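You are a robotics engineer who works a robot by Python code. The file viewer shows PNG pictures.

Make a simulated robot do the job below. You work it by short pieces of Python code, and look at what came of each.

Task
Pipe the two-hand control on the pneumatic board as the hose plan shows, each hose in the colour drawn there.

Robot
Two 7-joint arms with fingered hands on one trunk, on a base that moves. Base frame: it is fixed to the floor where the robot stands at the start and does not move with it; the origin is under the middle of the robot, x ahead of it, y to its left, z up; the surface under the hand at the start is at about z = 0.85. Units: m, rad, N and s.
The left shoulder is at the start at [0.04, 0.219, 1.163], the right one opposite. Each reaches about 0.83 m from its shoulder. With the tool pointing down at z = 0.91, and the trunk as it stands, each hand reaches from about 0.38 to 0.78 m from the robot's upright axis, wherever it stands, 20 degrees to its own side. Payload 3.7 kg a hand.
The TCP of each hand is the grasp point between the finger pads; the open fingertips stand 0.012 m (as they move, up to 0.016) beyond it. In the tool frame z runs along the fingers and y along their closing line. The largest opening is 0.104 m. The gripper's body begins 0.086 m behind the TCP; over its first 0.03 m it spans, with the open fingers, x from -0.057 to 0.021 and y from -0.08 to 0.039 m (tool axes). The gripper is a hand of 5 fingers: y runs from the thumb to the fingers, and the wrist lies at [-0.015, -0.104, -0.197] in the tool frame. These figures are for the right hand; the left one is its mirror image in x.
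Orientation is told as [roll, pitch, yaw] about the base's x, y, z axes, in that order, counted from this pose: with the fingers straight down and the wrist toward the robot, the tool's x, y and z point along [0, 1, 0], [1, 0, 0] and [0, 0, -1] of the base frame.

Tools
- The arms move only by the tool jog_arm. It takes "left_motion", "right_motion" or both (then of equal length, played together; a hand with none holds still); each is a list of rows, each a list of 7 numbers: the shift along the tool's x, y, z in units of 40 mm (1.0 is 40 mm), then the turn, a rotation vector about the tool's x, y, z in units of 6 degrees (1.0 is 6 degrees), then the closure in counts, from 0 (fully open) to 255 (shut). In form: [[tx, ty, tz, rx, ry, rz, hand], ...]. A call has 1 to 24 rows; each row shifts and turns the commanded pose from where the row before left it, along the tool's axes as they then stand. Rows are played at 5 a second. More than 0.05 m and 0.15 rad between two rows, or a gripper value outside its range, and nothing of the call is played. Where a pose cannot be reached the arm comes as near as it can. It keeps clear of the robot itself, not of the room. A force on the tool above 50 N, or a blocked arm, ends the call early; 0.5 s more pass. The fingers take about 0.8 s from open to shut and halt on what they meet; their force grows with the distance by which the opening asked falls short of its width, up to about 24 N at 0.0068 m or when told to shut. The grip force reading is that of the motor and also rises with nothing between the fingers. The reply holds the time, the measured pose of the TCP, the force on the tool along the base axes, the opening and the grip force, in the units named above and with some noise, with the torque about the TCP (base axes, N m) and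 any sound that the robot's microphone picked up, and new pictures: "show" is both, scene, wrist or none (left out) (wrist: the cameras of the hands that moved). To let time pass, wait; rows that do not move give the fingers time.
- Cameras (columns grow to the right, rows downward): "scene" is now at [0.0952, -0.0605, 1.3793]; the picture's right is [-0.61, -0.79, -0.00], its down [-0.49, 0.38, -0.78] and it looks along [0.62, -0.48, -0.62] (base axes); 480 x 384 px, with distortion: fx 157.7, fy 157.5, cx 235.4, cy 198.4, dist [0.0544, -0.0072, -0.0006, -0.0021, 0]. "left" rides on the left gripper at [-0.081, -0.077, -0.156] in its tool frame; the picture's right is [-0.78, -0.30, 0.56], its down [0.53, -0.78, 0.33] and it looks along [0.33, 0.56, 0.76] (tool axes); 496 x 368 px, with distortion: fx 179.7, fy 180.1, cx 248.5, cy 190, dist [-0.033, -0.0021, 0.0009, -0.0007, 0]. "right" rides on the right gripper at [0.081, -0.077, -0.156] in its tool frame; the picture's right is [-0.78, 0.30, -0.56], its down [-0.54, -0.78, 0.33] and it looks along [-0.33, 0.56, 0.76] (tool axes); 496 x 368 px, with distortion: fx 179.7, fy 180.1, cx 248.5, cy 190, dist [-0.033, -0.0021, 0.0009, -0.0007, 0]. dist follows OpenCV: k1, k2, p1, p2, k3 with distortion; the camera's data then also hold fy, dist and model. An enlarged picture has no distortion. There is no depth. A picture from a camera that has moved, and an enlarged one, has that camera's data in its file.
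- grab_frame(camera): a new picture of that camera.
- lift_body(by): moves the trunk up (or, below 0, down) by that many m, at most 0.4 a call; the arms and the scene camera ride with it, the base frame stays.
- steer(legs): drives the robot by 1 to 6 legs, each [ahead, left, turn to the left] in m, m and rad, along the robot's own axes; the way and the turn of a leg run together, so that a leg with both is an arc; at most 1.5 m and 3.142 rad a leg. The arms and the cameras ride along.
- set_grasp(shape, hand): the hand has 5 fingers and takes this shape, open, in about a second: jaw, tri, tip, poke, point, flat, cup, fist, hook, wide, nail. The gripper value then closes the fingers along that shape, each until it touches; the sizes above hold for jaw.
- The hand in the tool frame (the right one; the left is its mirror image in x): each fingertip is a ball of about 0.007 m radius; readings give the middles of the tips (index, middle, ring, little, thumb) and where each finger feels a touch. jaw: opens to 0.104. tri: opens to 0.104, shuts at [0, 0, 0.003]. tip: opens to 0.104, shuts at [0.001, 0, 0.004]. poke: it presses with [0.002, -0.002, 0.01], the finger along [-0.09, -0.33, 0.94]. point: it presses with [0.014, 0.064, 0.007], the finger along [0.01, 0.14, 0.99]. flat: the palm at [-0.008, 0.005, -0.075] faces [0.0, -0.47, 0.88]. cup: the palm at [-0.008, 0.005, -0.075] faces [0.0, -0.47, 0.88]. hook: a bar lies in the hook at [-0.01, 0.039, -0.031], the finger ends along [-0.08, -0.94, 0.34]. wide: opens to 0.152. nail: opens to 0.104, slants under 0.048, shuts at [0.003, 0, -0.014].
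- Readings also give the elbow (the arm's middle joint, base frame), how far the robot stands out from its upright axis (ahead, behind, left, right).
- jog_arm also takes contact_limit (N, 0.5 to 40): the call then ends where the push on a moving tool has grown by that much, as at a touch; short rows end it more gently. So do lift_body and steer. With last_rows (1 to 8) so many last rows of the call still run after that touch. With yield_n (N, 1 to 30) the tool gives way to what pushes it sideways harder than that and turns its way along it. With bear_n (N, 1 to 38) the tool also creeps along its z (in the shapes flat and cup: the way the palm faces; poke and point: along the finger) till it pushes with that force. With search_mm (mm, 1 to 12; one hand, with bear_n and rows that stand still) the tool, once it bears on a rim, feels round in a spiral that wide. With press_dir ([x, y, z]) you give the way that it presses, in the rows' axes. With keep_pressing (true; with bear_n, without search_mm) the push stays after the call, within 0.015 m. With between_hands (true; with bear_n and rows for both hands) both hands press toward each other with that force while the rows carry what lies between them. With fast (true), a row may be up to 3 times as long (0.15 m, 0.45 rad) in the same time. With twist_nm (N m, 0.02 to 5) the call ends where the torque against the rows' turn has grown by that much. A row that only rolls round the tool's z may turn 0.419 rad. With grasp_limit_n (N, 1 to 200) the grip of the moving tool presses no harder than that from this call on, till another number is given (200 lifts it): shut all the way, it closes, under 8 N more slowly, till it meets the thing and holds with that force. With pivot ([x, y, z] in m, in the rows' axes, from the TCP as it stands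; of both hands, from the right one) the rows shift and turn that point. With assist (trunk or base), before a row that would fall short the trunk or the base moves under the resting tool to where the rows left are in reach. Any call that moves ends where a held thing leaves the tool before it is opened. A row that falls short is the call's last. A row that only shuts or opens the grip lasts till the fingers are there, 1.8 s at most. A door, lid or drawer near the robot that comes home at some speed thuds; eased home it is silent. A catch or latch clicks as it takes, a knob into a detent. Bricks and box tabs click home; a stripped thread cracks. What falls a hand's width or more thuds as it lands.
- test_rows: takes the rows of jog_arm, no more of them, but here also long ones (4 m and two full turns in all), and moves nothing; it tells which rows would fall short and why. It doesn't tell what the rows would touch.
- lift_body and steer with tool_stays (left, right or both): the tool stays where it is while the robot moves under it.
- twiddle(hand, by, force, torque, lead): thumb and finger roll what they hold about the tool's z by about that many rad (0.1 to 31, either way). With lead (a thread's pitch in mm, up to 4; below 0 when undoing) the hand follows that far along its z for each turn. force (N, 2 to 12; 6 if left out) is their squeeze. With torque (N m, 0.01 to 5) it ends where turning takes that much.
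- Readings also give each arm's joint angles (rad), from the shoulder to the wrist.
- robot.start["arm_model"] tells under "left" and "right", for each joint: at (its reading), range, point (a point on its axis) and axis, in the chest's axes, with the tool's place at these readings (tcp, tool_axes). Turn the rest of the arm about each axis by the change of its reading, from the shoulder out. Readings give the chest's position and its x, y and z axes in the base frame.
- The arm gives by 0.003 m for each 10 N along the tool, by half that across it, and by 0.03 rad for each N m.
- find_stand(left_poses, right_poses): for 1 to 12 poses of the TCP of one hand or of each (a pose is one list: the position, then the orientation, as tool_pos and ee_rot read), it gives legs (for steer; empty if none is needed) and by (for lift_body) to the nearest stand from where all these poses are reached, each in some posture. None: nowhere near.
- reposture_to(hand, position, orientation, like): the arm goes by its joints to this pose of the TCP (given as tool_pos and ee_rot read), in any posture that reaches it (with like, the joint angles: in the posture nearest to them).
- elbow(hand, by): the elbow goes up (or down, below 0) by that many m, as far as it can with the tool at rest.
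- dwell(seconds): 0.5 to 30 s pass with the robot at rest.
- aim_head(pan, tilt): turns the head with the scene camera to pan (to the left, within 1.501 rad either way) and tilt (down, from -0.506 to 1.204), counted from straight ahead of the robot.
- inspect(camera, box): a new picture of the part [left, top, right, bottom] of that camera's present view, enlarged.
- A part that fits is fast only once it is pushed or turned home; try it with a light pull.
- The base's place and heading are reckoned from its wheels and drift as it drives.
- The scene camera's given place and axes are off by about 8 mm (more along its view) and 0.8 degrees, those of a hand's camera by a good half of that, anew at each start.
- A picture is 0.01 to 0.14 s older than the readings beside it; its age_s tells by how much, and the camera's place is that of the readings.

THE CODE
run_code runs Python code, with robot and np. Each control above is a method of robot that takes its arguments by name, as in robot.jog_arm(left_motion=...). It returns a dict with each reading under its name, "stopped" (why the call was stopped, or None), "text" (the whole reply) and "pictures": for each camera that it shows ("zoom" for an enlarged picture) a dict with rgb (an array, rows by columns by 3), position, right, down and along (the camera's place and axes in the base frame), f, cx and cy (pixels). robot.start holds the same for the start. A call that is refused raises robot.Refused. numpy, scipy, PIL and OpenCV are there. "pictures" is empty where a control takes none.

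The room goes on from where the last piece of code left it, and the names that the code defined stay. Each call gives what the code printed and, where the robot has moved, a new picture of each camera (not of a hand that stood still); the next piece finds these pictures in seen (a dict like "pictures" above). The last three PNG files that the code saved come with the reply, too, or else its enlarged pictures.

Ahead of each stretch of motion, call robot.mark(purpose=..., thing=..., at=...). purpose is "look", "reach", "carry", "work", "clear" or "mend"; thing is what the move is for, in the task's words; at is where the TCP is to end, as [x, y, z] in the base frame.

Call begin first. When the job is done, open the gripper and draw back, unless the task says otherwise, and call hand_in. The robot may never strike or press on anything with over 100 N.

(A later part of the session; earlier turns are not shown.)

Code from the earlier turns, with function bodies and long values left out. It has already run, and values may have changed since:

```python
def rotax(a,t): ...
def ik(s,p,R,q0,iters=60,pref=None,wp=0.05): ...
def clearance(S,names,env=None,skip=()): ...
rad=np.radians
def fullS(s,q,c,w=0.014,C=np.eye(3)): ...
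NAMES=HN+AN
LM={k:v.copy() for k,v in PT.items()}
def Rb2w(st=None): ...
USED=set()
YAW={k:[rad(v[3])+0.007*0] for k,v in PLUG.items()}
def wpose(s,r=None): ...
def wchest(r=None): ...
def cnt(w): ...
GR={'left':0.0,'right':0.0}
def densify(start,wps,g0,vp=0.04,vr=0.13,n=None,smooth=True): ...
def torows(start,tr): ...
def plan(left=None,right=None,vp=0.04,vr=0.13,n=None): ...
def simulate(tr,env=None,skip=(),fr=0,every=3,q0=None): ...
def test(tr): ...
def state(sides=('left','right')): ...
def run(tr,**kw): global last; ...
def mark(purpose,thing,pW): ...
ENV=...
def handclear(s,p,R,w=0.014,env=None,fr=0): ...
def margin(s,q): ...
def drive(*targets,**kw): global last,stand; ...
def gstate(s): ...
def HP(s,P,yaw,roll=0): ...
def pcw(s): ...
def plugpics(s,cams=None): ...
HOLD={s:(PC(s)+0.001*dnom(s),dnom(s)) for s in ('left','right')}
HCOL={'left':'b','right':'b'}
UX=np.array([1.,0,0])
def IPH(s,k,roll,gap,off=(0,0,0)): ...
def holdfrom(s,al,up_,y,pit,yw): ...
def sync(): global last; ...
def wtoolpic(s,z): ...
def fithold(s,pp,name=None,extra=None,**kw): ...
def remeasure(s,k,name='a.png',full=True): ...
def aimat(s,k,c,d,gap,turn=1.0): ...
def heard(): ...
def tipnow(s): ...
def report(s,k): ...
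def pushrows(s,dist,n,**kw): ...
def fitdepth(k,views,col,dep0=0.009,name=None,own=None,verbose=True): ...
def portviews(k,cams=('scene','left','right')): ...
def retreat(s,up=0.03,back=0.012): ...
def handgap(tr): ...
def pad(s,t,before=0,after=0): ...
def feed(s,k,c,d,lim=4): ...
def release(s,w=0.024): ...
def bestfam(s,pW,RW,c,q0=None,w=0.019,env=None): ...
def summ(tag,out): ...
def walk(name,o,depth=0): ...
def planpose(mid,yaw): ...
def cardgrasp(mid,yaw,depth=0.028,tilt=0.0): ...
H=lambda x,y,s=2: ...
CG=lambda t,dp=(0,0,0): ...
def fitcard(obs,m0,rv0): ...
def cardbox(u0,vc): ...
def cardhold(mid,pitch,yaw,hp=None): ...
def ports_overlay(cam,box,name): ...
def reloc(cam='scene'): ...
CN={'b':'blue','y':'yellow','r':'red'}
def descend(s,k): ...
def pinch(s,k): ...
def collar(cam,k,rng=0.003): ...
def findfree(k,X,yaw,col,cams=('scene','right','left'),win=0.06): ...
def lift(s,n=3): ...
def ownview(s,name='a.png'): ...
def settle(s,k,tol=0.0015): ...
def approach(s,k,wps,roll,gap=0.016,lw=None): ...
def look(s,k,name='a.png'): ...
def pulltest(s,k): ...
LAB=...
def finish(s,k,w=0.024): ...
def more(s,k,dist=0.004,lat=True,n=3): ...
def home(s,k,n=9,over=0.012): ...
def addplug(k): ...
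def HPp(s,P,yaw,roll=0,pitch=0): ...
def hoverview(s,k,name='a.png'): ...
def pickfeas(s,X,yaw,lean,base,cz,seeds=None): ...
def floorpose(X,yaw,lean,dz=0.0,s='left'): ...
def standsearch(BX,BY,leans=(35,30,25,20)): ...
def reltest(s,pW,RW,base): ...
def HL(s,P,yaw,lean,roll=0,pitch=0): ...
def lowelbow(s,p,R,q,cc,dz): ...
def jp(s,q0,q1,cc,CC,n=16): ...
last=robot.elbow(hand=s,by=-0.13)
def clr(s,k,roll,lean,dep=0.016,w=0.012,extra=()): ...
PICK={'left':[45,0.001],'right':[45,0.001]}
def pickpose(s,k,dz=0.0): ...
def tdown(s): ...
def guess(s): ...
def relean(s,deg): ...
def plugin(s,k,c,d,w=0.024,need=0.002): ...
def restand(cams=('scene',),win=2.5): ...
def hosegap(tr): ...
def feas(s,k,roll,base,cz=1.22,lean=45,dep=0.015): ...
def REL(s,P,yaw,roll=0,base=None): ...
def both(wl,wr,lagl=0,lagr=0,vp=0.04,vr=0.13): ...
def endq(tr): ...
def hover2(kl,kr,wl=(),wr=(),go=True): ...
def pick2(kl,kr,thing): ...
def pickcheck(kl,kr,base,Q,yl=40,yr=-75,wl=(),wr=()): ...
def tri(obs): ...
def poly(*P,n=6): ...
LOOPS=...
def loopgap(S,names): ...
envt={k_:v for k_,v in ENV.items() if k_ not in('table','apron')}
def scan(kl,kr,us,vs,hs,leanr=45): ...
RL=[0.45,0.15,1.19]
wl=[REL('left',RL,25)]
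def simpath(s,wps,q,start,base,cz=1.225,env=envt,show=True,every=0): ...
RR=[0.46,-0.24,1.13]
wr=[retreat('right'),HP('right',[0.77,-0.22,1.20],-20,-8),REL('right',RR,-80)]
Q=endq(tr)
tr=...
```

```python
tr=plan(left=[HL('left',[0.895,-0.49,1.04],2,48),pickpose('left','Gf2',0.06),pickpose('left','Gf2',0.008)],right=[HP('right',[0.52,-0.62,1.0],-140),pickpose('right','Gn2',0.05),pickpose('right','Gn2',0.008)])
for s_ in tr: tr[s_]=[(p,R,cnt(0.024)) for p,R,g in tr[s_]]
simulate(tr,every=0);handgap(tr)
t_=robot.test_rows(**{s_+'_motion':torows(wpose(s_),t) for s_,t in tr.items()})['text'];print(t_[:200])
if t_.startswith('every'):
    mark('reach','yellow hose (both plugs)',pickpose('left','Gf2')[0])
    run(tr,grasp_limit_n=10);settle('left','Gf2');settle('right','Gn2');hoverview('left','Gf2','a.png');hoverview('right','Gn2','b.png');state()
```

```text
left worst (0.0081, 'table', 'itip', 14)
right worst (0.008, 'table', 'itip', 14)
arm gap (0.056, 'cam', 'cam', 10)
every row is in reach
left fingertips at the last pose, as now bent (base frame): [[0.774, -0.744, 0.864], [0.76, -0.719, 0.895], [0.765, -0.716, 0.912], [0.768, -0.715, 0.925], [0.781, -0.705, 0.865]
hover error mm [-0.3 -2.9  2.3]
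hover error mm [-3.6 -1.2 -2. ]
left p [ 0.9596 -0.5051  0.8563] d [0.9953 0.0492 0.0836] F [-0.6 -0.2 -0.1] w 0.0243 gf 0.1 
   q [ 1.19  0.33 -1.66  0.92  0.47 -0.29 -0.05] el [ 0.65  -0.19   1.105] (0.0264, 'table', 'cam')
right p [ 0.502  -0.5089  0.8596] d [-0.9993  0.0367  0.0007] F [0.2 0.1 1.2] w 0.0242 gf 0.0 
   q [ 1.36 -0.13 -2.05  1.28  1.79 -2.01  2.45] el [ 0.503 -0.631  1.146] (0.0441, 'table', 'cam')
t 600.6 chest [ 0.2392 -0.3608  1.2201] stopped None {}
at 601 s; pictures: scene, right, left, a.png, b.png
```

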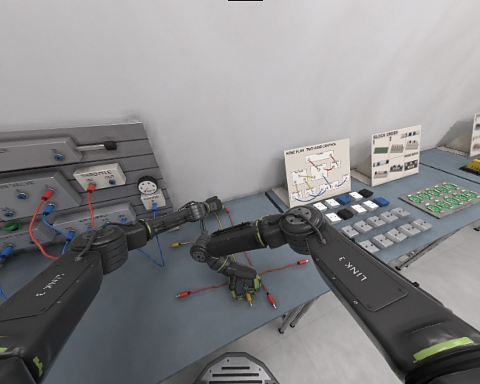

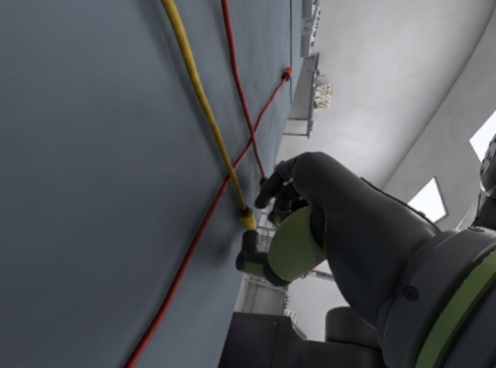

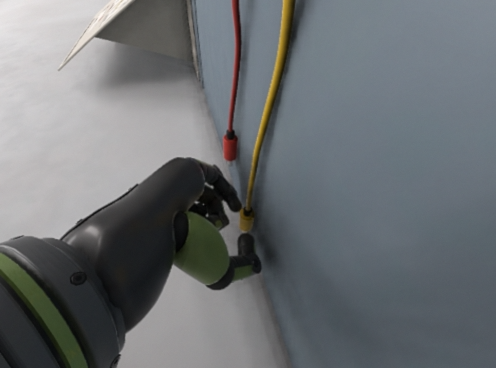

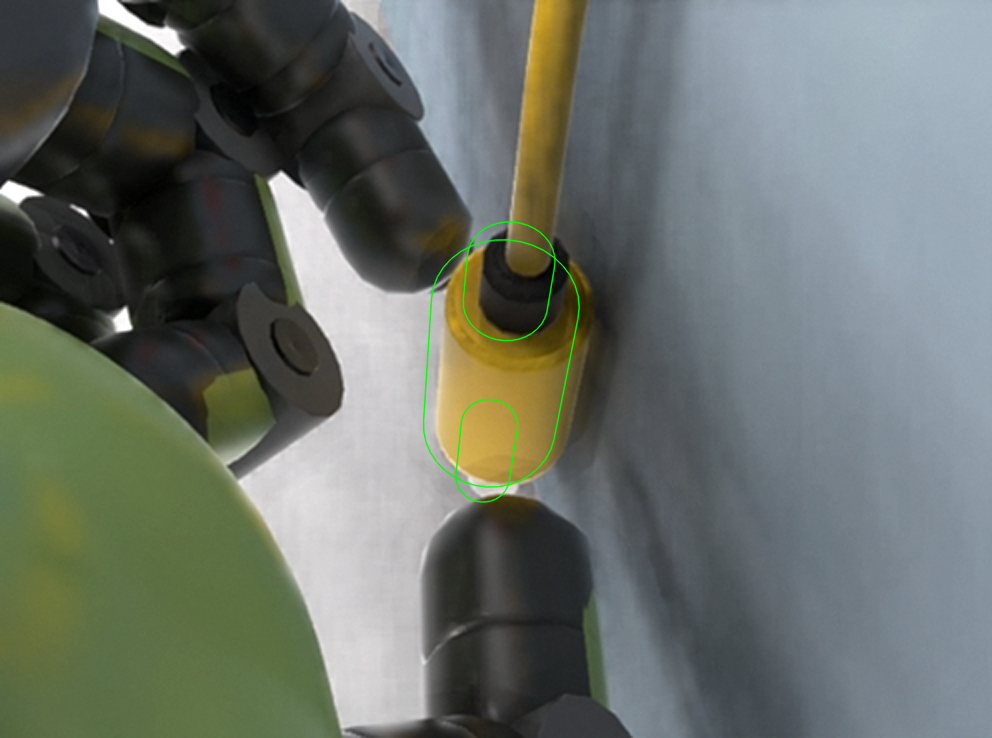

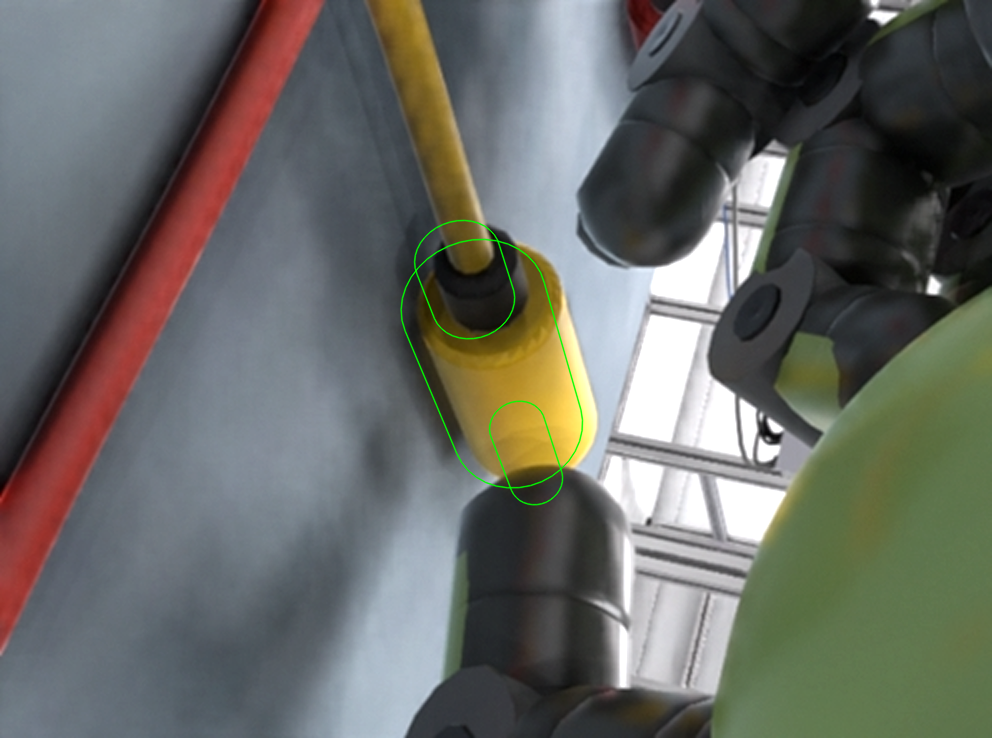

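```python
p,R=pickpose('right','Gn2',0.008);print(robot.test_rows(right_motion=torows(wpose('right'),[(p-[0,0,0.011*(i+1)/4],R,GR['right']) for i in range(4)]+[(p+[0,0,0.008],R,GR['right'])]))['text'][:120])
pick2('Gf2','Gn2','yellow hose');state()
```

```text
every row is in reach
right fingertips at the last pose, as now bent (base frame): [[0.344, -0.649, 0.873], [0.366, -0.6
STOPPED stopped in row 4 (left hand): the force on the tool changed by as much as was asked; the commanded pose now lies on the row's line, as far along as the tool got
z of pinch 0.8591638852513519 F [ 0.9 -0.2  0.3]
603.6 left gf 9.5 w 0.0097 tips [-0.0026, 0.0112, -0.0138] [-0.0023, -0.0144, -0.0153] touch [[-0.0021, 0.006, -0.0098], None, None, None, [-0.0013, -0.0073, -0.012]]
STOPPED stopped in row 4 (right hand): the force on the tool changed by as much as was asked; the commanded pose now lies on the row's line, as far along as the tool got
z of pinch 0.8570539235645698 F [-0.3 -0.5  0.8]
606.3 right gf 9.9 w 0.012 tips [0.0027, 0.0109, -0.0142] [0.003, -0.0153, -0.0163] touch [[0.0057, 0.0064, -0.0087], None, None, None, [0.003, -0.008, -0.015]]
607.8 left gf 5.2 w 0.0089 tips [-0.0036, 0.0113, -0.0127] [-0.0023, -0.0144, -0.0153] touch [[-0.0015, 0.0052, -0.0104], None, None, None, [-0.0031, -0.0073, -0.0143]]
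607.8 right gf 5.5 w 0.0083 tips [0.0029, 0.0111, -0.0124] [0.0034, -0.014, -0.0155] touch [[0.0018, 0.0049, -0.0121], None, None, None, [0.0026, -0.0078, -0.0133]]
left p [ 0.9584 -0.5097  0.8678] d [0.9951 0.0497 0.0855] F [ 1.1  1.1 -0.3] w 0.0089 gf 5.2 
   q [ 1.21  0.35 -1.65  0.97  0.48 -0.33 -0.06] el [ 0.654 -0.188  1.111] (0.0393, 'table', 'cam')
right p [ 0.5006 -0.5112  0.8648] d [-0.9994  0.0352 -0.0014] F [-0.5 -0.2  0.5] w 0.0083 gf 5.5 
   q [ 1.37 -0.12 -2.03  1.3   1.79 -2.02  2.46] el [ 0.504 -0.635  1.149] (0.0505, 'table', 'cam')
t 607.8 chest [ 0.2404 -0.3621  1.2208] stopped None {'left_touch': [[-0.0015, 0.0052, -0.0104], None, None, None, [-0.0031, -0.0073, -0.0143]], 'right_touch': [[0.0018, 0.0049, -0.0121], None, None, None, [0.0026, -0.0078, -0.0133]]}
at 608 s; pictures: scene, right, left, a.png
```

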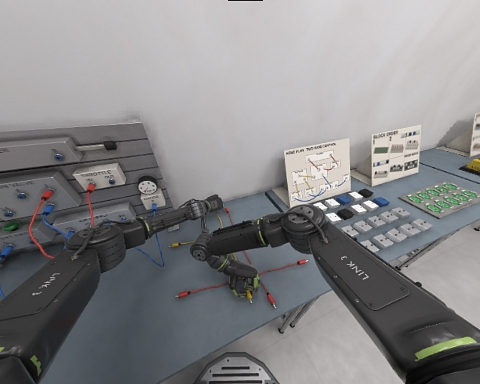

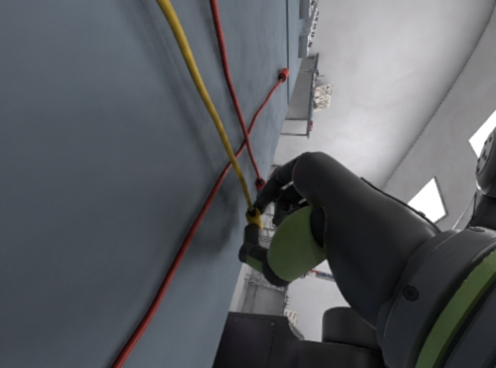

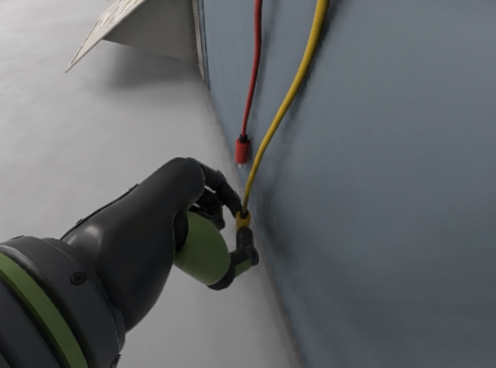

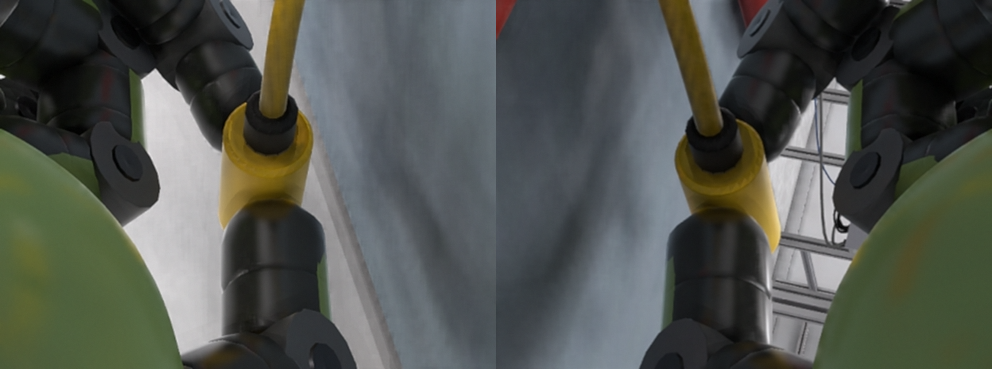

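```python
sync()
def RELL(s,P,yaw,lean,roll=0):
    c,C=wchest();h=np.degrees(np.arctan2(C[1,0],C[0,0]));return HL(s,np.array([c[0],c[1],0])+rotax([0,0,1],rad(h))@np.array(P,float),yaw+h,lean,roll)
wl=[HL('left',[0.925,-0.508,0.95],3,49),HL('left',[0.84,-0.47,1.09],2,47),REL('left',[0.43,0.13,1.19],22,-12)]
wr=[HP('right',[0.515,-0.535,0.94],-166),HP('right',[0.55,-0.62,1.07],-115),REL('right',[0.41,-0.12,1.20],-22,-5)]
tr=plan(left=wl,right=wr);simulate(tr,every=3);handgap(tr);hosegap(tr)
print(robot.test_rows(**{s_+'_motion':torows(wpose(s_),t)[:24] for s_,t in tr.items()})['text'][:200])
c,C=wchest();simpath('left',wl,np.array(last['left_joint angles']),wpose('left'),(c[0],c[1],-21))
for base in [(0.27,-0.03,0),(0.27,-0.03,8),(0.25,0.0,5)]:
    print(base);print('  L R2',feas('left','R2',-25,base))
    for r in (-5,5): print('  R aY',r,feas('right','aY',r,base))
for r in (-30,-25,-15): print(r,clr('left','R2',r,45))
```

```text
left 0 [ 1.23  0.36 -1.65  1.01  0.49 -0.36 -0.06] el [ 0.66 -0.18  1.12] e 0.0 (0.0274, 'table', 'itip')
  left 3 [ 1.35  0.46 -1.66  1.25  0.59 -0.51 -0.06] el [ 0.67 -0.16  1.15] e 0.0 (0.0708, 'back', 'lPIP')
  left 6 [ 1.45  0.58 -1.65  1.51  0.65 -0.67 -0.05] el [ 0.67 -0.12  1.19] e 0.0 (0.098, 'gauge', 'wrist')
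  left 9 [ 1.56  0.67 -1.63  1.72  0.75 -0.8  -0.05] el [ 0.66 -0.09  1.22] e 0.0 (0.1205, 'gauge', 'flange')
  left 12 [ 1.68  0.74 -1.6   1.91  0.87 -0.95 -0.05] el [ 0.66 -0.07  1.24] e 0.0 (0.1319, 'gauge', 'tIP')
  left 15 [ 1.79  0.79 -1.57  2.09  1.   -1.13 -0.03] el [ 0.65 -0.05  1.27] e 0.0 (0.1504, 'gauge', 'tIP')
  left 18 [ 1.92  0.82 -1.52  2.23  1.17 -1.3  -0.01] el [ 0.64 -0.04  1.3 ] e 0.0 (0.1843, 'rem2', 'elbow')
  left 20 [ 1.97  0.82 -1.49  2.27  1.25 -1.36 -0.  ] el [ 0.63 -0.04  1.31] e 0.0 (0.1904, 'cyl', 'elbow')
left worst (0.0274, 'table', 'itip', 0)
  right 0 [ 1.44 -0.13 -2.09  1.35  1.84 -1.99  2.42] el [ 0.51 -0.63  1.17] e 0.0 (0.0275, 'table', 'itip')
  right 3 [ 1.7  -0.1  -2.1   1.65  1.78 -1.99  2.23] el [ 0.51 -0.65  1.25] e 0.0 (0.1015, 'table', 'itip')
  right 6 [ 1.88 -0.   -2.07  1.9   1.6  -1.97  1.97] el [ 0.49 -0.67  1.31] e 0.0 (0.1563, 'table', 'itip')
  right 9 [ 2.07  0.17 -2.05  2.15  1.38 -1.88  1.66] el [ 0.45 -0.71  1.36] e 0.0 (0.2112, 'table', 'itip')
  right 12 [ 2.19  0.31 -2.    2.32  1.22 -1.73  1.35] el [ 0.41 -0.74  1.39] e 0.0 (0.2498, 'table', 'itip')
  right 15 [ 2.3   0.53 -1.95  2.42  1.11 -1.49  0.95] el [ 0.35 -0.79  1.4 ] e 0.0 (0.2883, 'table', 'itip')
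  right 18 [ 2.36  0.78 -1.9   2.41  1.18 -1.17  0.44] el [ 0.29 -0.84  1.39] e 0.0 (0.3268, 'table', 'itip')
  right 20 [ 2.37  0.86 -1.88  2.37  1.28 -1.05  0.2 ] el [ 0.27 -0.85  1.38] e 0.0 (0.3416, 'table', 'itip')
right worst (0.0275, 'table', 'itip', 0)
arm gap (0.054, 'cam', 'cam', 0)
tail distance [0.393 0.387 0.38  0.37  0.356 0.343 0.331 0.321 0.312 0.305 0.295 0.284 0.272 0.262 0.252 0.245 0.239 0.235 0.233 0.234 0.234]
every row is in reach
left fingertips at the last pose, as now bent (base frame): [[0.547, -0.567, 1.185], [0.527, -0.558, 1.227], [0.533, -0.56, 1.244], [0.537, -0.562, 1.255], [0.551, -0.543, 1.192]
   left 14 [ 1.95  0.83 -1.49  2.28  1.24 -1.36  0.  ] el [ 0.63 -0.04  1.31] lim 0.23 e 0.000 q6 0.37 (0.055, 'back', 'itip') (0.012, 'red1', 'elbow')
(0.27, -0.03, 0)
  L R2 (array([ 1.69,  0.58, -1.94,  1.64,  1.12, -0.71, -0.65]), np.float64(0.0), np.float64(0.62), array([0.58, 0.35, 1.25]), (0.0495, 'fitm14', 'flange'))
  R aY -5 (array([ 1.73, -0.08, -1.72,  1.14,  1.25, -0.7 , -0.41]), np.float64(0.0), np.float64(0.32), array([ 0.62, -0.2 ,  1.27]), (0.0551, 'fitcA', 'flange'))
  R aY 5 (array([ 1.68,  0.  , -1.69,  1.23,  1.11, -0.57, -0.24]), np.float64(0.0), np.float64(0.4), array([ 0.62, -0.23,  1.25]), (0.0568, 'main', 'flange'))
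(0.27, -0.03, 8)
  L R2 (array([ 1.65,  0.38, -1.9 ,  1.49,  1.22, -0.69, -0.78]), np.float64(0.0), np.float64(0.67), array([0.56, 0.34, 1.24]), (0.0495, 'fitm14', 'flange'))
  R aY -5 (array([ 1.76,  0.11, -1.76,  1.32,  1.15, -0.74, -0.24]), np.float64(0.0), np.float64(0.52), array([ 0.65, -0.21,  1.28]), (0.0551, 'fitcA', 'flange'))
  R aY 5 (array([ 1.7 ,  0.2 , -1.72,  1.4 ,  0.98, -0.62, -0.06]), np.float64(0.0), np.float64(0.6), array([ 0.65, -0.24,  1.26]), (0.0568, 'main', 'flange'))
(0.25, 0.0, 5)
  L R2 (array([ 1.65,  0.34, -1.9 ,  1.42,  1.23, -0.7 , -0.77]), np.float64(0.0), np.float64(0.67), array([0.57, 0.34, 1.24]), (0.0495, 'fitm14', 'flange'))
  R aY -5 (array([ 1.74,  0.11, -1.73,  1.26,  1.23, -0.7 , -0.4 ]), np.float64(0.0), np.float64(0.51), array([ 0.62, -0.2 ,  1.27]), (0.0551, 'fitcA', 'flange'))
  R aY 5 (array([ 1.68,  0.19, -1.7 ,  1.34,  1.1 , -0.57, -0.24]), np.float64(0.0), np.float64(0.6), array([ 0.62, -0.23,  1.25]), (0.0568, 'main', 'flange'))
-30 (0.0129, 'RH', 'lDIP')
-25 (0.0136, 'RH', 'lPIP')
-15 (0.0099, 'plR1', 'tIP')
at 608 s; pictures: scene
```

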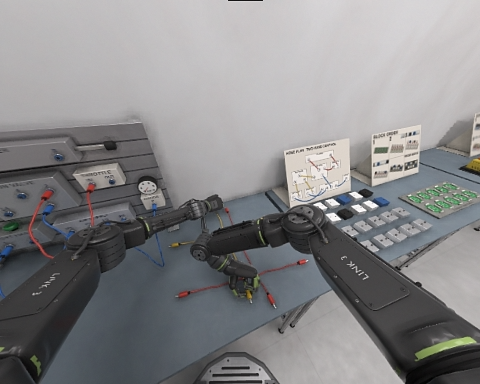

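```python
mark('carry','yellow hose to RIGHT HAND 2 and AND Y',LM['R2']-UX*0.04)
run(tr,grasp_limit_n=12);gstate('left');gstate('right')
if not last['stopped'] and last['left_grip_width']>0.006 and last['right_grip_width']>0.006:
    drive((0.26,-0.02,rad(3)));sync();restand(cams=('scene','left','right'))
    for s_ in ('left','right'): fithold(s_,plugpics(s_),s_[0]+'_hold.png')
    print(pcw('left'),pcw('right'))
```

```text
612.5 left gf 4.9 w 0.0086 tips [-0.0028, 0.0104, -0.0132] [-0.002, -0.0141, -0.015] touch [[-0.0007, 0.0051, -0.0109], None, None, None, [-0.0024, -0.008, -0.0148]]
612.5 right gf 5.6 w 0.0082 tips [0.003, 0.0112, -0.0129] [0.0017, -0.0147, -0.0143] touch [[0.0021, 0.0063, -0.0115], None, None, None, [0.0022, -0.0078, -0.0138]]
legs [[-0.031  0.343  0.416]]
at [ 0.2603 -0.0112  1.2212] 0.05147112971106953 None
scene 5 ['m14', 'cA', 'R2', 'm4', 'cB']
left 5 ['cB', 'tO', 'm14', 'aY', 'R2']
right 6 ['aY', 'm14', 'R2', 'tO', 'aA', 'cA']
stand [ 0.259 -0.015  1.221] new obs 16
  fit sd mm [0.4  0.2  0.22] deg [0.3 0.2] offs [-0.  -0.1  0.1  0.8 -1.   0.2  0.   0.3 -0.1] inl [223, 171, 41] [386, 259, 114]
left hold: along -0.8 up -2.4 y -0.4 mm; pitch up -1.4, toward fingers 0.5 deg tip [0.7074 0.146  1.1873] dir [ 0.9096  0.4149 -0.023 ]
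  fit sd mm [0.34 0.19 0.2 ] deg [0.3 0.2] offs [ 0.1  0.   0.1  0.1 -0.4  0.1  0.   0.3 -0.1] inl [218, 228, 30] [398, 348, 103]
right hold: along 2.2 up -1.1 y 0.8 mm; pitch up 2.5, toward fingers 0.6 deg tip [ 0.7056 -0.1268  1.2006] dir [ 0.9471 -0.3179  0.044 ]
[0.6847 0.1349 1.1893] [ 0.6785 -0.1185  1.2005]
at 615 s; pictures: scene, right, left, l_hold.png, r_hold.png
```

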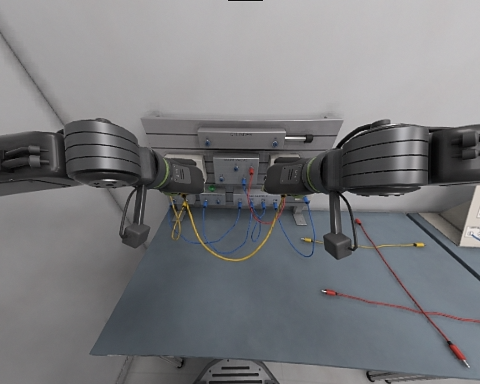

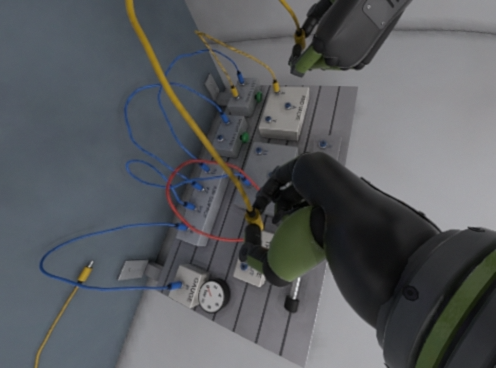

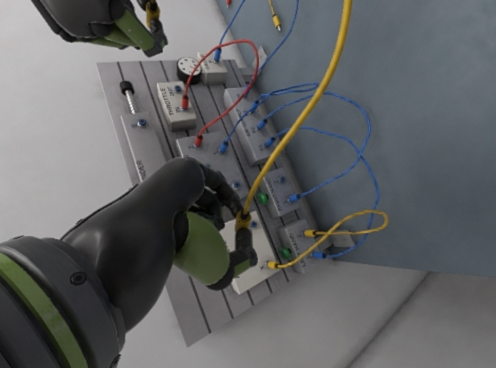

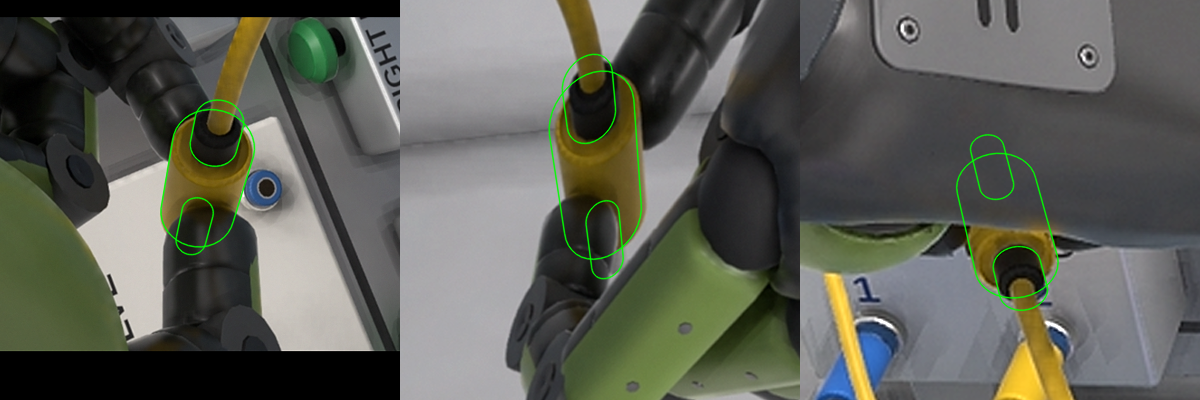

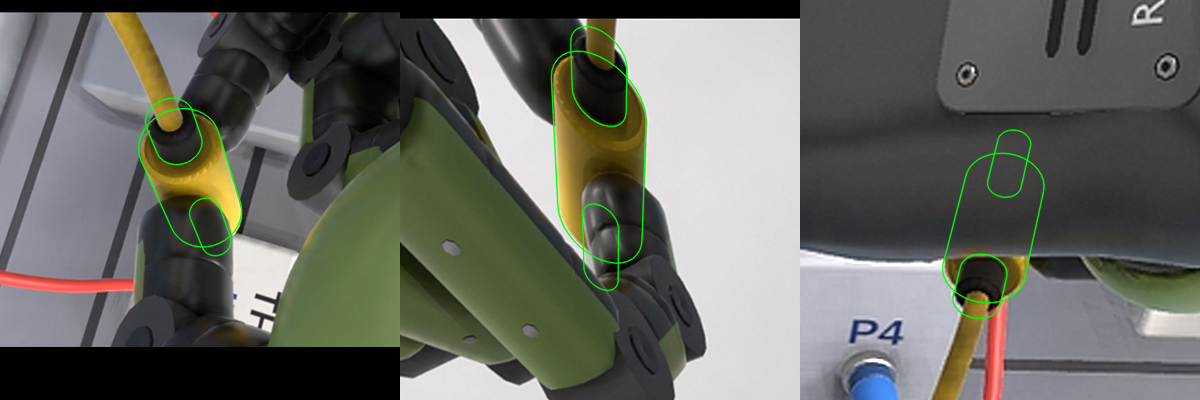

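```python
s='left';k='R2'
LOOPS['yel1']=poly([.84,.244,1.10],[.78,.244,1.08],[.72,.24,1.02],[.69,.23,.95],[.74,.225,.95],[.84,.225,.985])
tr=approach(s,k,[HP('left',[0.755,0.10,1.07],10,-22)],-25,lw=[HP('right',[0.69,-0.085,1.15],0,0)]);hosegap(tr)
c,C=wchest();Q=endq(tr);print(loopgap(fullS('left',Q['left'],c,0.014,C)[0],NAMES),loopgap(fullS('right',Q['right'],c,0.014,C)[0],NAMES))
mark('carry','yellow hose to RIGHT HAND 2',IPH(s,k,-25,0.016)[0])
run(tr);c_,d_=look(s,k);state()
```

```text
left worst (0.0256, 'reR1', 'tIP', 10)
right worst (0.1433, 'rem2', 'itip', 10)
arm gap (0.094, 'palm1', 'iPIP', 4)
tail distance [0.235 0.23  0.226 0.225 0.226 0.23  0.238 0.247 0.259 0.269 0.274]
(0.089, 'red1', 'palm2') (0.062, 'red1', 'itip')
scene 7 ['aA', 'aY', 'm14', 'cA', 'm4', 'cB', 'tO']
left 1 ['tO']
right 4 ['tO', 'aA', 'aY', 'cB']
  fit sd mm [0.84 0.33 0.4 ] deg [0.4 0.6] offs [-0.   0.   0.1] inl [219] [399]
left hold: along 2.5 up -3.1 y 0.8 mm; pitch up -0.1, toward fingers -3.6 deg tip [0.863  0.0865 0.9866] dir [0.9972 0.0515 0.0545]
port - tip (mm) [12.1 -1.2 -1.5] tilt deg [3.  3.1]
collar left R2 score 0.09 offset mm [-0.6  0.5]
port - tip [12.1 -1.2 -1.5]
left p [0.8457 0.087  0.9811] d [ 0.9995 -0.0053  0.0299] F [-0.4 -0.3 -0.2] w 0.0087 gf 6.0 
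   q [ 1.56  0.55 -1.76  1.69  0.99 -0.83 -0.64] el [0.562 0.368 1.214] (0.0803, 'fitm14', 'flange')
right p [ 0.7021 -0.0852  1.1423] d [1.     0.0016 0.0004] F [-0.5 -1.  -0.8] w 0.009 gf 5.3 
   q [ 2.21  0.92 -1.99  2.34  1.14 -0.65 -0.04] el [ 0.492 -0.464  1.34 ] (0.2012, 'retI', 'flange')
t 618.6 chest [ 0.2601 -0.0163  1.2227] stopped None {'left_touch': [[-0.0014, 0.0049, -0.011], None, None, None, [-0.0015, -0.0073, -0.0145]], 'right_touch': [[0.0023, 0.0065, -0.0122], None, None, None, [0.0026, -0.0077, -0.0123]]}
at 619 s; pictures: scene, right, left, a.png, b.png
```

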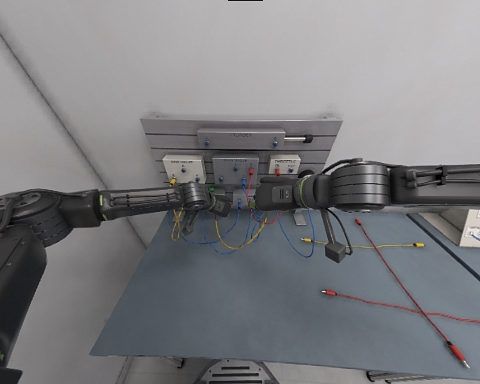

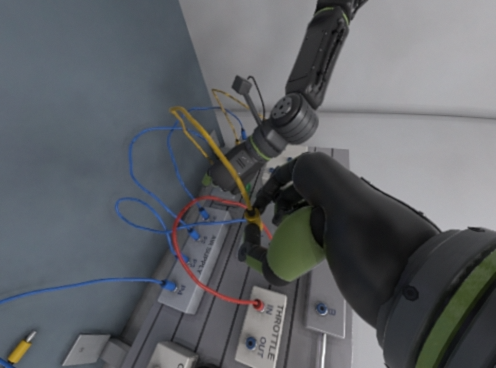

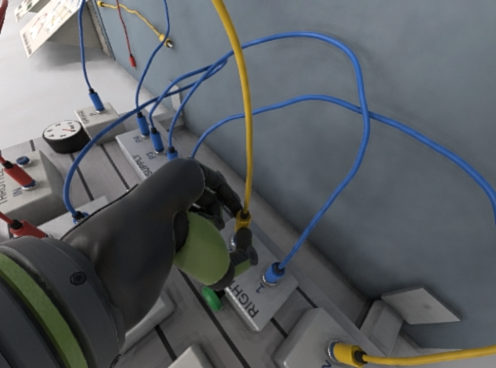

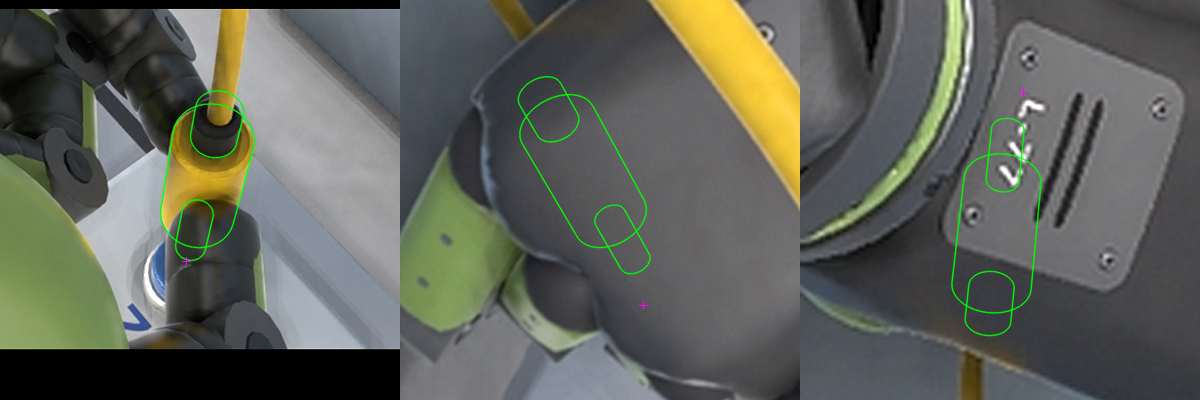

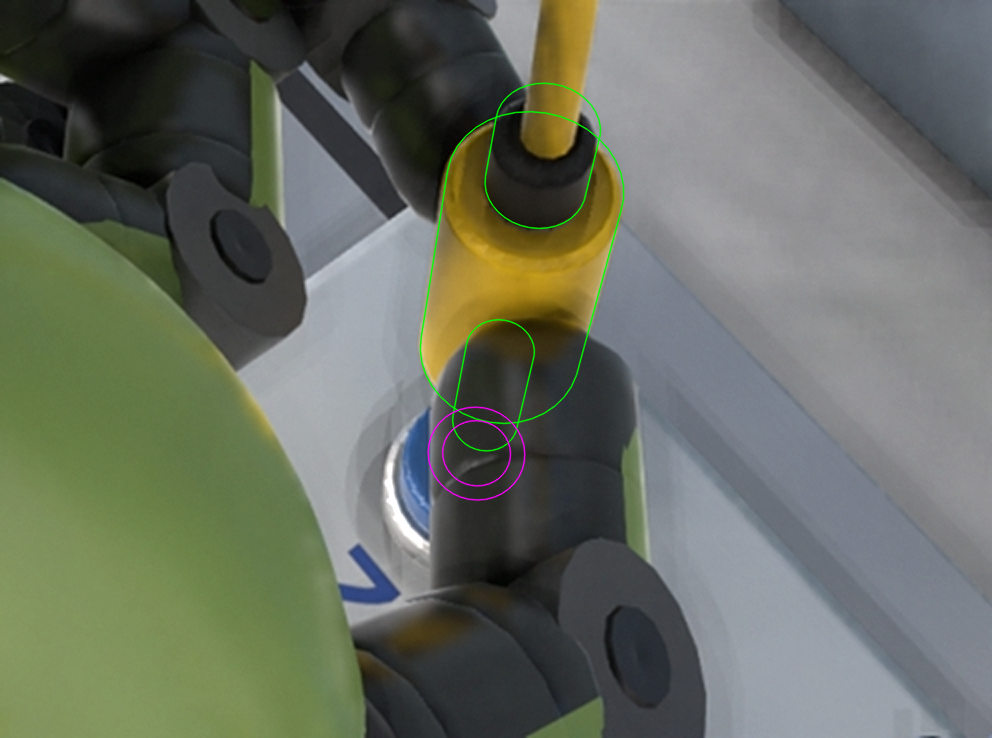

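```python
HOLD[s]=holdfrom(s,0.9,-2.8,0.2,-0.6,-1.9);p,R=wpose(s);c_=p+R@HOLD[s][0];d_=R@HOLD[s][1];print(np.round((LM[k]-c_-0.026*d_)*1e3,1),d_)
def plugin(s,k,c,d,w=0.024,need=0.002,mindep=0.0035):
    mark('work',f'{CN[HCOL[s]]} hose into {LAB[k]}',aimat(s,k,c,d,-0.013)[0])
    env={a:b for a,b in ENV.items() if a!='fit'+k};cl=handclear(s,*aimat(s,k,c,d,-0.017),w=0.012,env=env,fr=9);print('clearance at home',cl)
    dep=feed(s,k,c,d)
    if dep<mindep: print('NOT IN');return False
    if cl[0]<need and cl[2][0] in 'lrp': relean(s,min(10,np.ceil((need+0.001-cl[0])/0.001)+2));report(s,k)
    return finish(s,k,w)
ok=plugin(s,k,c_,d_,w=0.021);print(ok);ownview(s)
```

```text
[13.7 -1.1 -1.7] [0.999  0.0291 0.0344]
clearance at home (0.0126, 'RH', 'rPIP')
STOPPED stopped in row 8 (left hand): the force on the tool changed by as much as was asked; the commanded pose now lies on the row's line, as far along as the tool got
t 621.0 depth 5.9 lat [-0.8 -0.7] F [-1.5  1.1 -0.3] gf 9.6 [] stopped in row 8 (left hand): the force on the tool changed by as much as was asked; the commanded pose now lies on the row's line, as far along as the tool got
t 623.4 depth 16.9 lat [-1.  -1.5] F [-16.3  -0.1   1.5] gf 23.9 ['heard: snap'] None
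t 624.9 depth 17.0 lat [-1.  -0.3] F [ 3.4 -1.3  0.3] gf 24.4 [] None
626.0 left gf 0.1 w 0.0226 tips [-0.002, 0.0182, -0.0144] [-0.0021, -0.0194, -0.0149] touch [None, None, None, None, None]
True
at 626 s; pictures: scene, left, a.png
```

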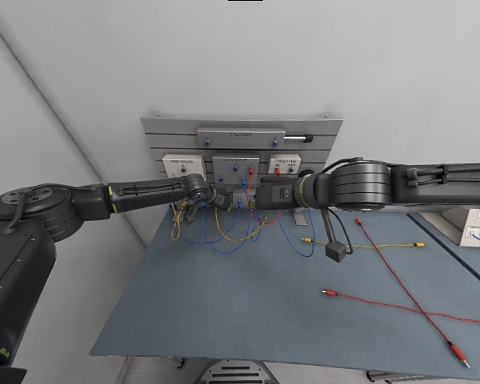

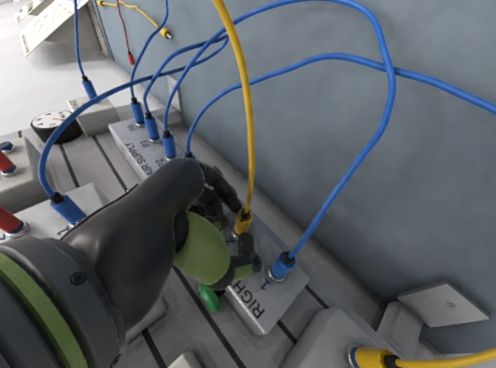

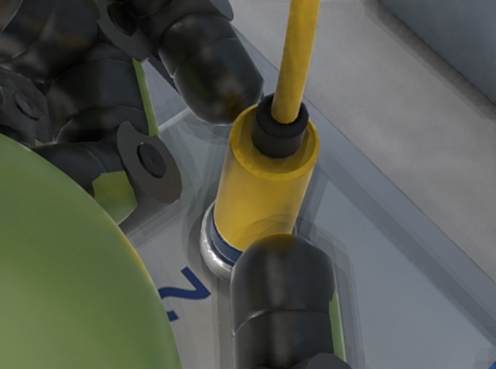

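```python
addplug('R2')
s='right';k='aY'
for r in (0,4,8):
    env={a:b for a,b in ENV.items() if a!='fit'+k};print(r,handclear(s,*IPH(s,k,r,-0.017),w=0.012,env=env,fr=0),handclear(s,*IPH(s,k,r,-0.017),w=0.012,env=env,fr=9))
wl=[retreat('left'),HP('left',[0.785,0.11,1.10],8,-20),HP('left',[0.755,0.22,1.17],15,-15),HP('left',[0.76,0.335,1.17],22,-15)]
tr=both(wl,[HP('right',[0.73,0.04,1.135],0,3),HP('right',[0.79,0.135,1.11],0,3),IPH(s,k,3,0.016)],lagr=6,vp=0.035,vr=0.11)
simulate(tr,every=0);handgap(tr)
c,C=wchest();simpath('left',wl,np.array(last['left_joint angles']),wpose('left'),(c[0],c[1],3));Q=endq(tr);print(Q,loopgap(fullS('right',Q['right'],c,0.014,C)[0],NAMES))
handgap({'left':tr['left']+[tr['left'][-1]]*2,'right':tr['right']+[IPH(s,k,3,0.0)+(255,),IPH(s,k,3,-0.016)+(255,)]})
```

```text
0 (0.0065, 'and', 'lPIP') (0.0065, 'and', 'lPIP')
4 (0.0065, 'and', 'lPIP') (0.0065, 'and', 'lPIP')
8 (0.0065, 'and', 'lPIP') (0.0065, 'and', 'lPIP')
left worst (0.0043, 'plR2', 'ttip', 0)
right worst (0.0362, 'fitaA', 'rPIP', 16)
arm gap (0.046, 'iPIP', 'iPIP', 12)
   left 12 [ 1.9   1.24 -1.6   1.92  1.47 -1.06 -0.86] el [0.39 0.51 1.26] lim 0.48 e 0.000 q6 0.80 (0.0171, 'fitR2', 'ttip') (0.067, 'red1', 'palm2')
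{'left': array([ 1.9082,  1.2435, -1.5924,  1.916 ,  1.4726, -1.0743, -0.8625]), 'right': array([ 1.884 ,  0.07  , -1.9349,  1.3937,  1.177 , -0.4926, -0.0002])} (0.05, 'yel1', 'iPIP')
arm gap (0.046, 'iPIP', 'iPIP', 12)
at 626 s; pictures: none, as the robot has not moved
```

```python
mark('carry','yellow hose to AND Y',IPH(s,k,3,0.016)[0])
run(tr,grasp_limit_n=12);c_,d_=look(s,k);state()
```

```text
scene 2 ['cA', 'cB']
left 2 ['cA', 'aA']
right 1 ['m14']
  fit sd mm [0.44 0.26 0.23] deg [0.4 0.2] offs [ 0.  -0.   0.  -0.3 -0.6 -0.1  0.1  0.4 -0.1] inl [218, 89, 22] [388, 189, 74]
right hold: along 2.7 up -0.9 y 0.7 mm; pitch up 4.2, toward fingers -2.6 deg tip [0.8568 0.155  1.1009] dir [ 0.9982 -0.054   0.0248]
port - tip (mm) [18.4  0.5 -0.7] tilt deg [-3.1  1.4]
collar right aY score 0.65 offset mm [0.6 0.6]
port - tip [18.4  1.1 -0.1]
left p [0.769  0.3396 1.1633] d [0.9264 0.3766 0.0048] F [-0.2  0.2 -0.7] w 0.0216 gf 0.0 
   q [ 1.93  1.24 -1.62  1.92  1.47 -1.07 -0.85] el [0.389 0.507 1.26 ] (0.0576, 'wall', 'elbow')
right p [0.8389 0.157  1.0931] d [ 0.9989 -0.005  -0.0459] F [ 0.2  0.1 -0.2] w 0.0082 gf 5.0 
   q [ 1.88  0.08 -1.93  1.4   1.18 -0.5  -0.  ] el [ 0.615 -0.22   1.311] (0.0813, 'fitcA', 'flange')
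t 630.5 chest [ 0.261  -0.0148  1.2191] stopped None {'right_touch': [[0.0028, 0.0062, -0.0133], None, None, None, [0.0005, -0.0081, -0.013]]}
at 630 s; pictures: scene, right, left, a.png, b.png
```

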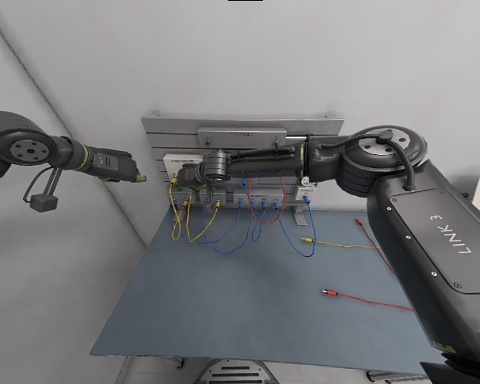

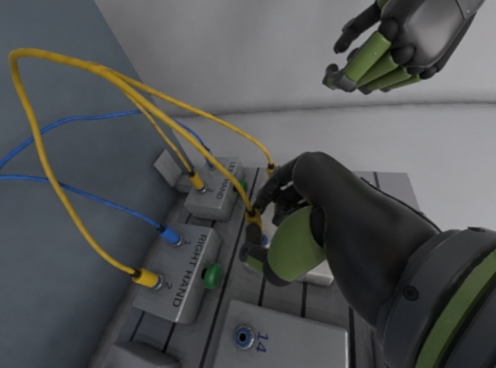

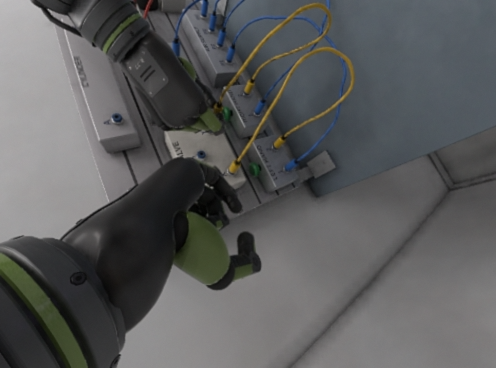

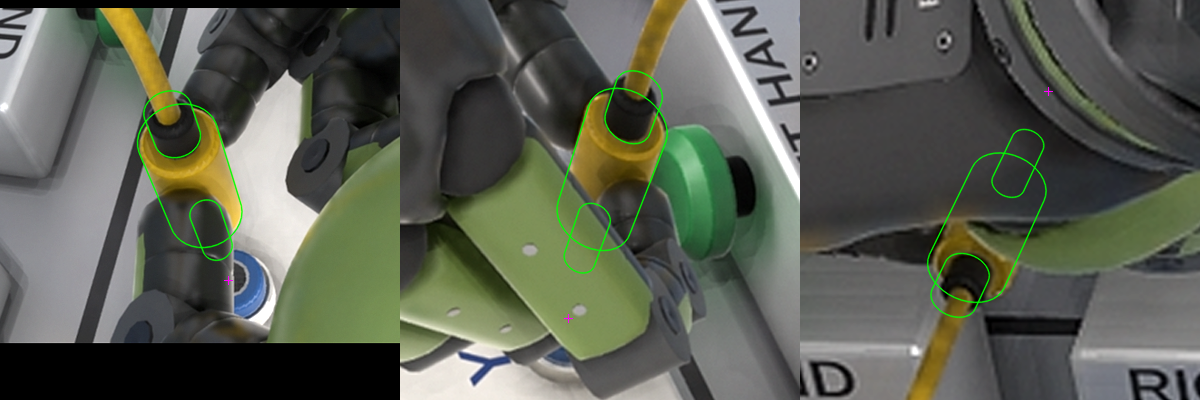

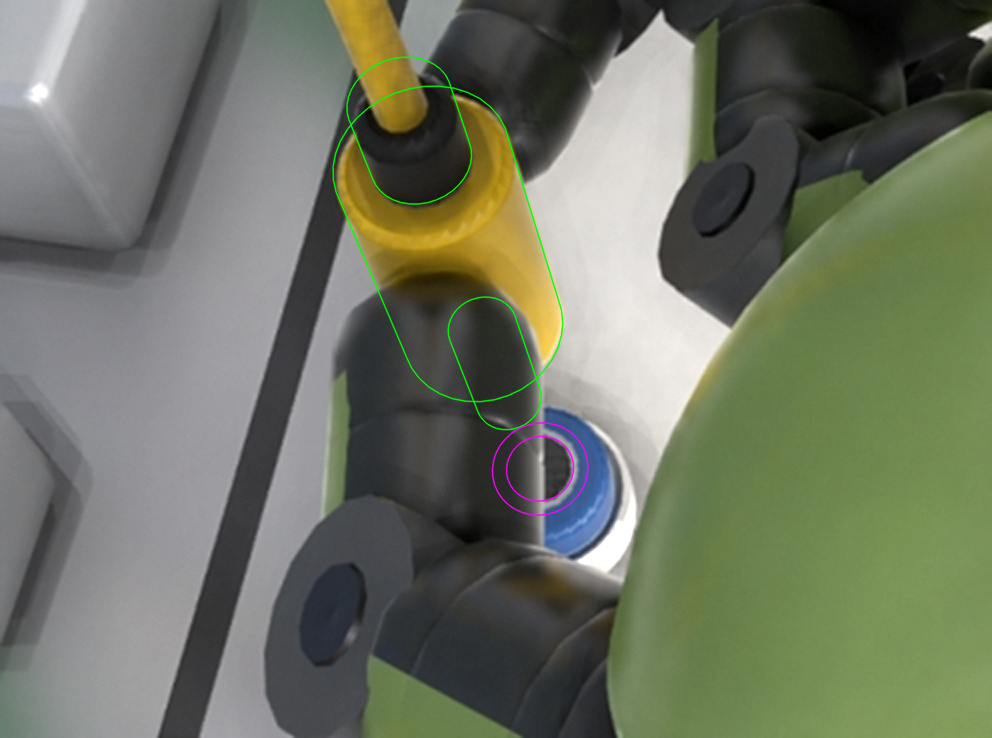

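```python
ok=plugin(s,k,c_,d_,w=0.024);print(ok);ownview(s)
```

```text
clearance at home (0.006, 'and', 'lDIP')
STOPPED stopped in row 10 (right hand): the force on the tool changed by as much as was asked; the commanded pose now lies on the row's line, as far along as the tool got
t 633.0 depth 4.8 lat [-0.6  0.3] F [-2.3 -0.2 -0.5] gf 9.3 [] stopped in row 10 (right hand): the force on the tool changed by as much as was asked; the commanded pose now lies on the row's line, as far along as the tool got
t 635.2 depth 17.9 lat [1.9 1.8] F [-15.3  -3.3  -1.3] gf 24.6 ['heard: snap'] None
t 636.8 depth 13.9 lat [-1.  -0.2] F [ 1.1 -2.2 -1.5] gf 23.4 [] None
t 637.7 depth 12.8 lat [-1.4 -1.3] F [ 1.7 -2.  -0.3] gf 24.4 [] None
PULL WEAK 1.6716637668362333
False
at 638 s; pictures: scene, right, a.png
```

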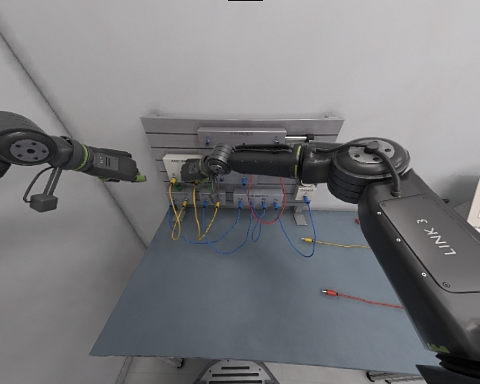

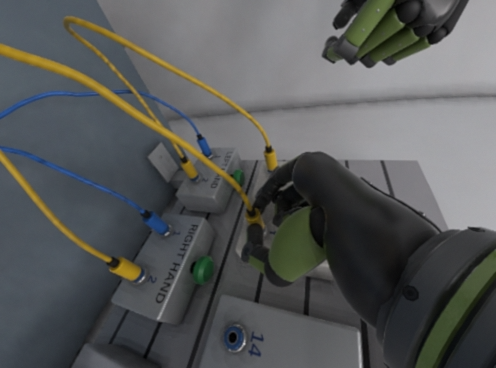

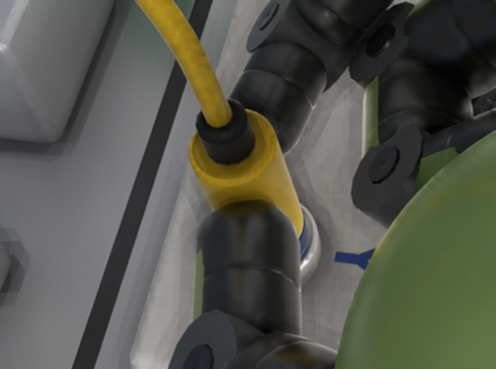

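```python
pushrows(s,-0.0025,3);report(s,k);F1=(Rb2w()@last[s+'_contact_force'])[0]
if F1>2.5:
    mark('clear','yellow hose at AND Y',retreat(s)[0]);release(s,0.024);USED.add(k);addplug(k)
ownview(s)
```

```text
t 638.4 depth 12.5 lat [-1.4 -1. ] F [ 5.  -0.9  0. ] gf 23.9 [] None
639.5 right gf 0.2 w 0.0243 tips [0.0021, 0.0202, -0.0132] [0.0017, -0.0211, -0.0147] touch [None, None, None, None, None]
at 639 s; pictures: scene, right, a.png
```

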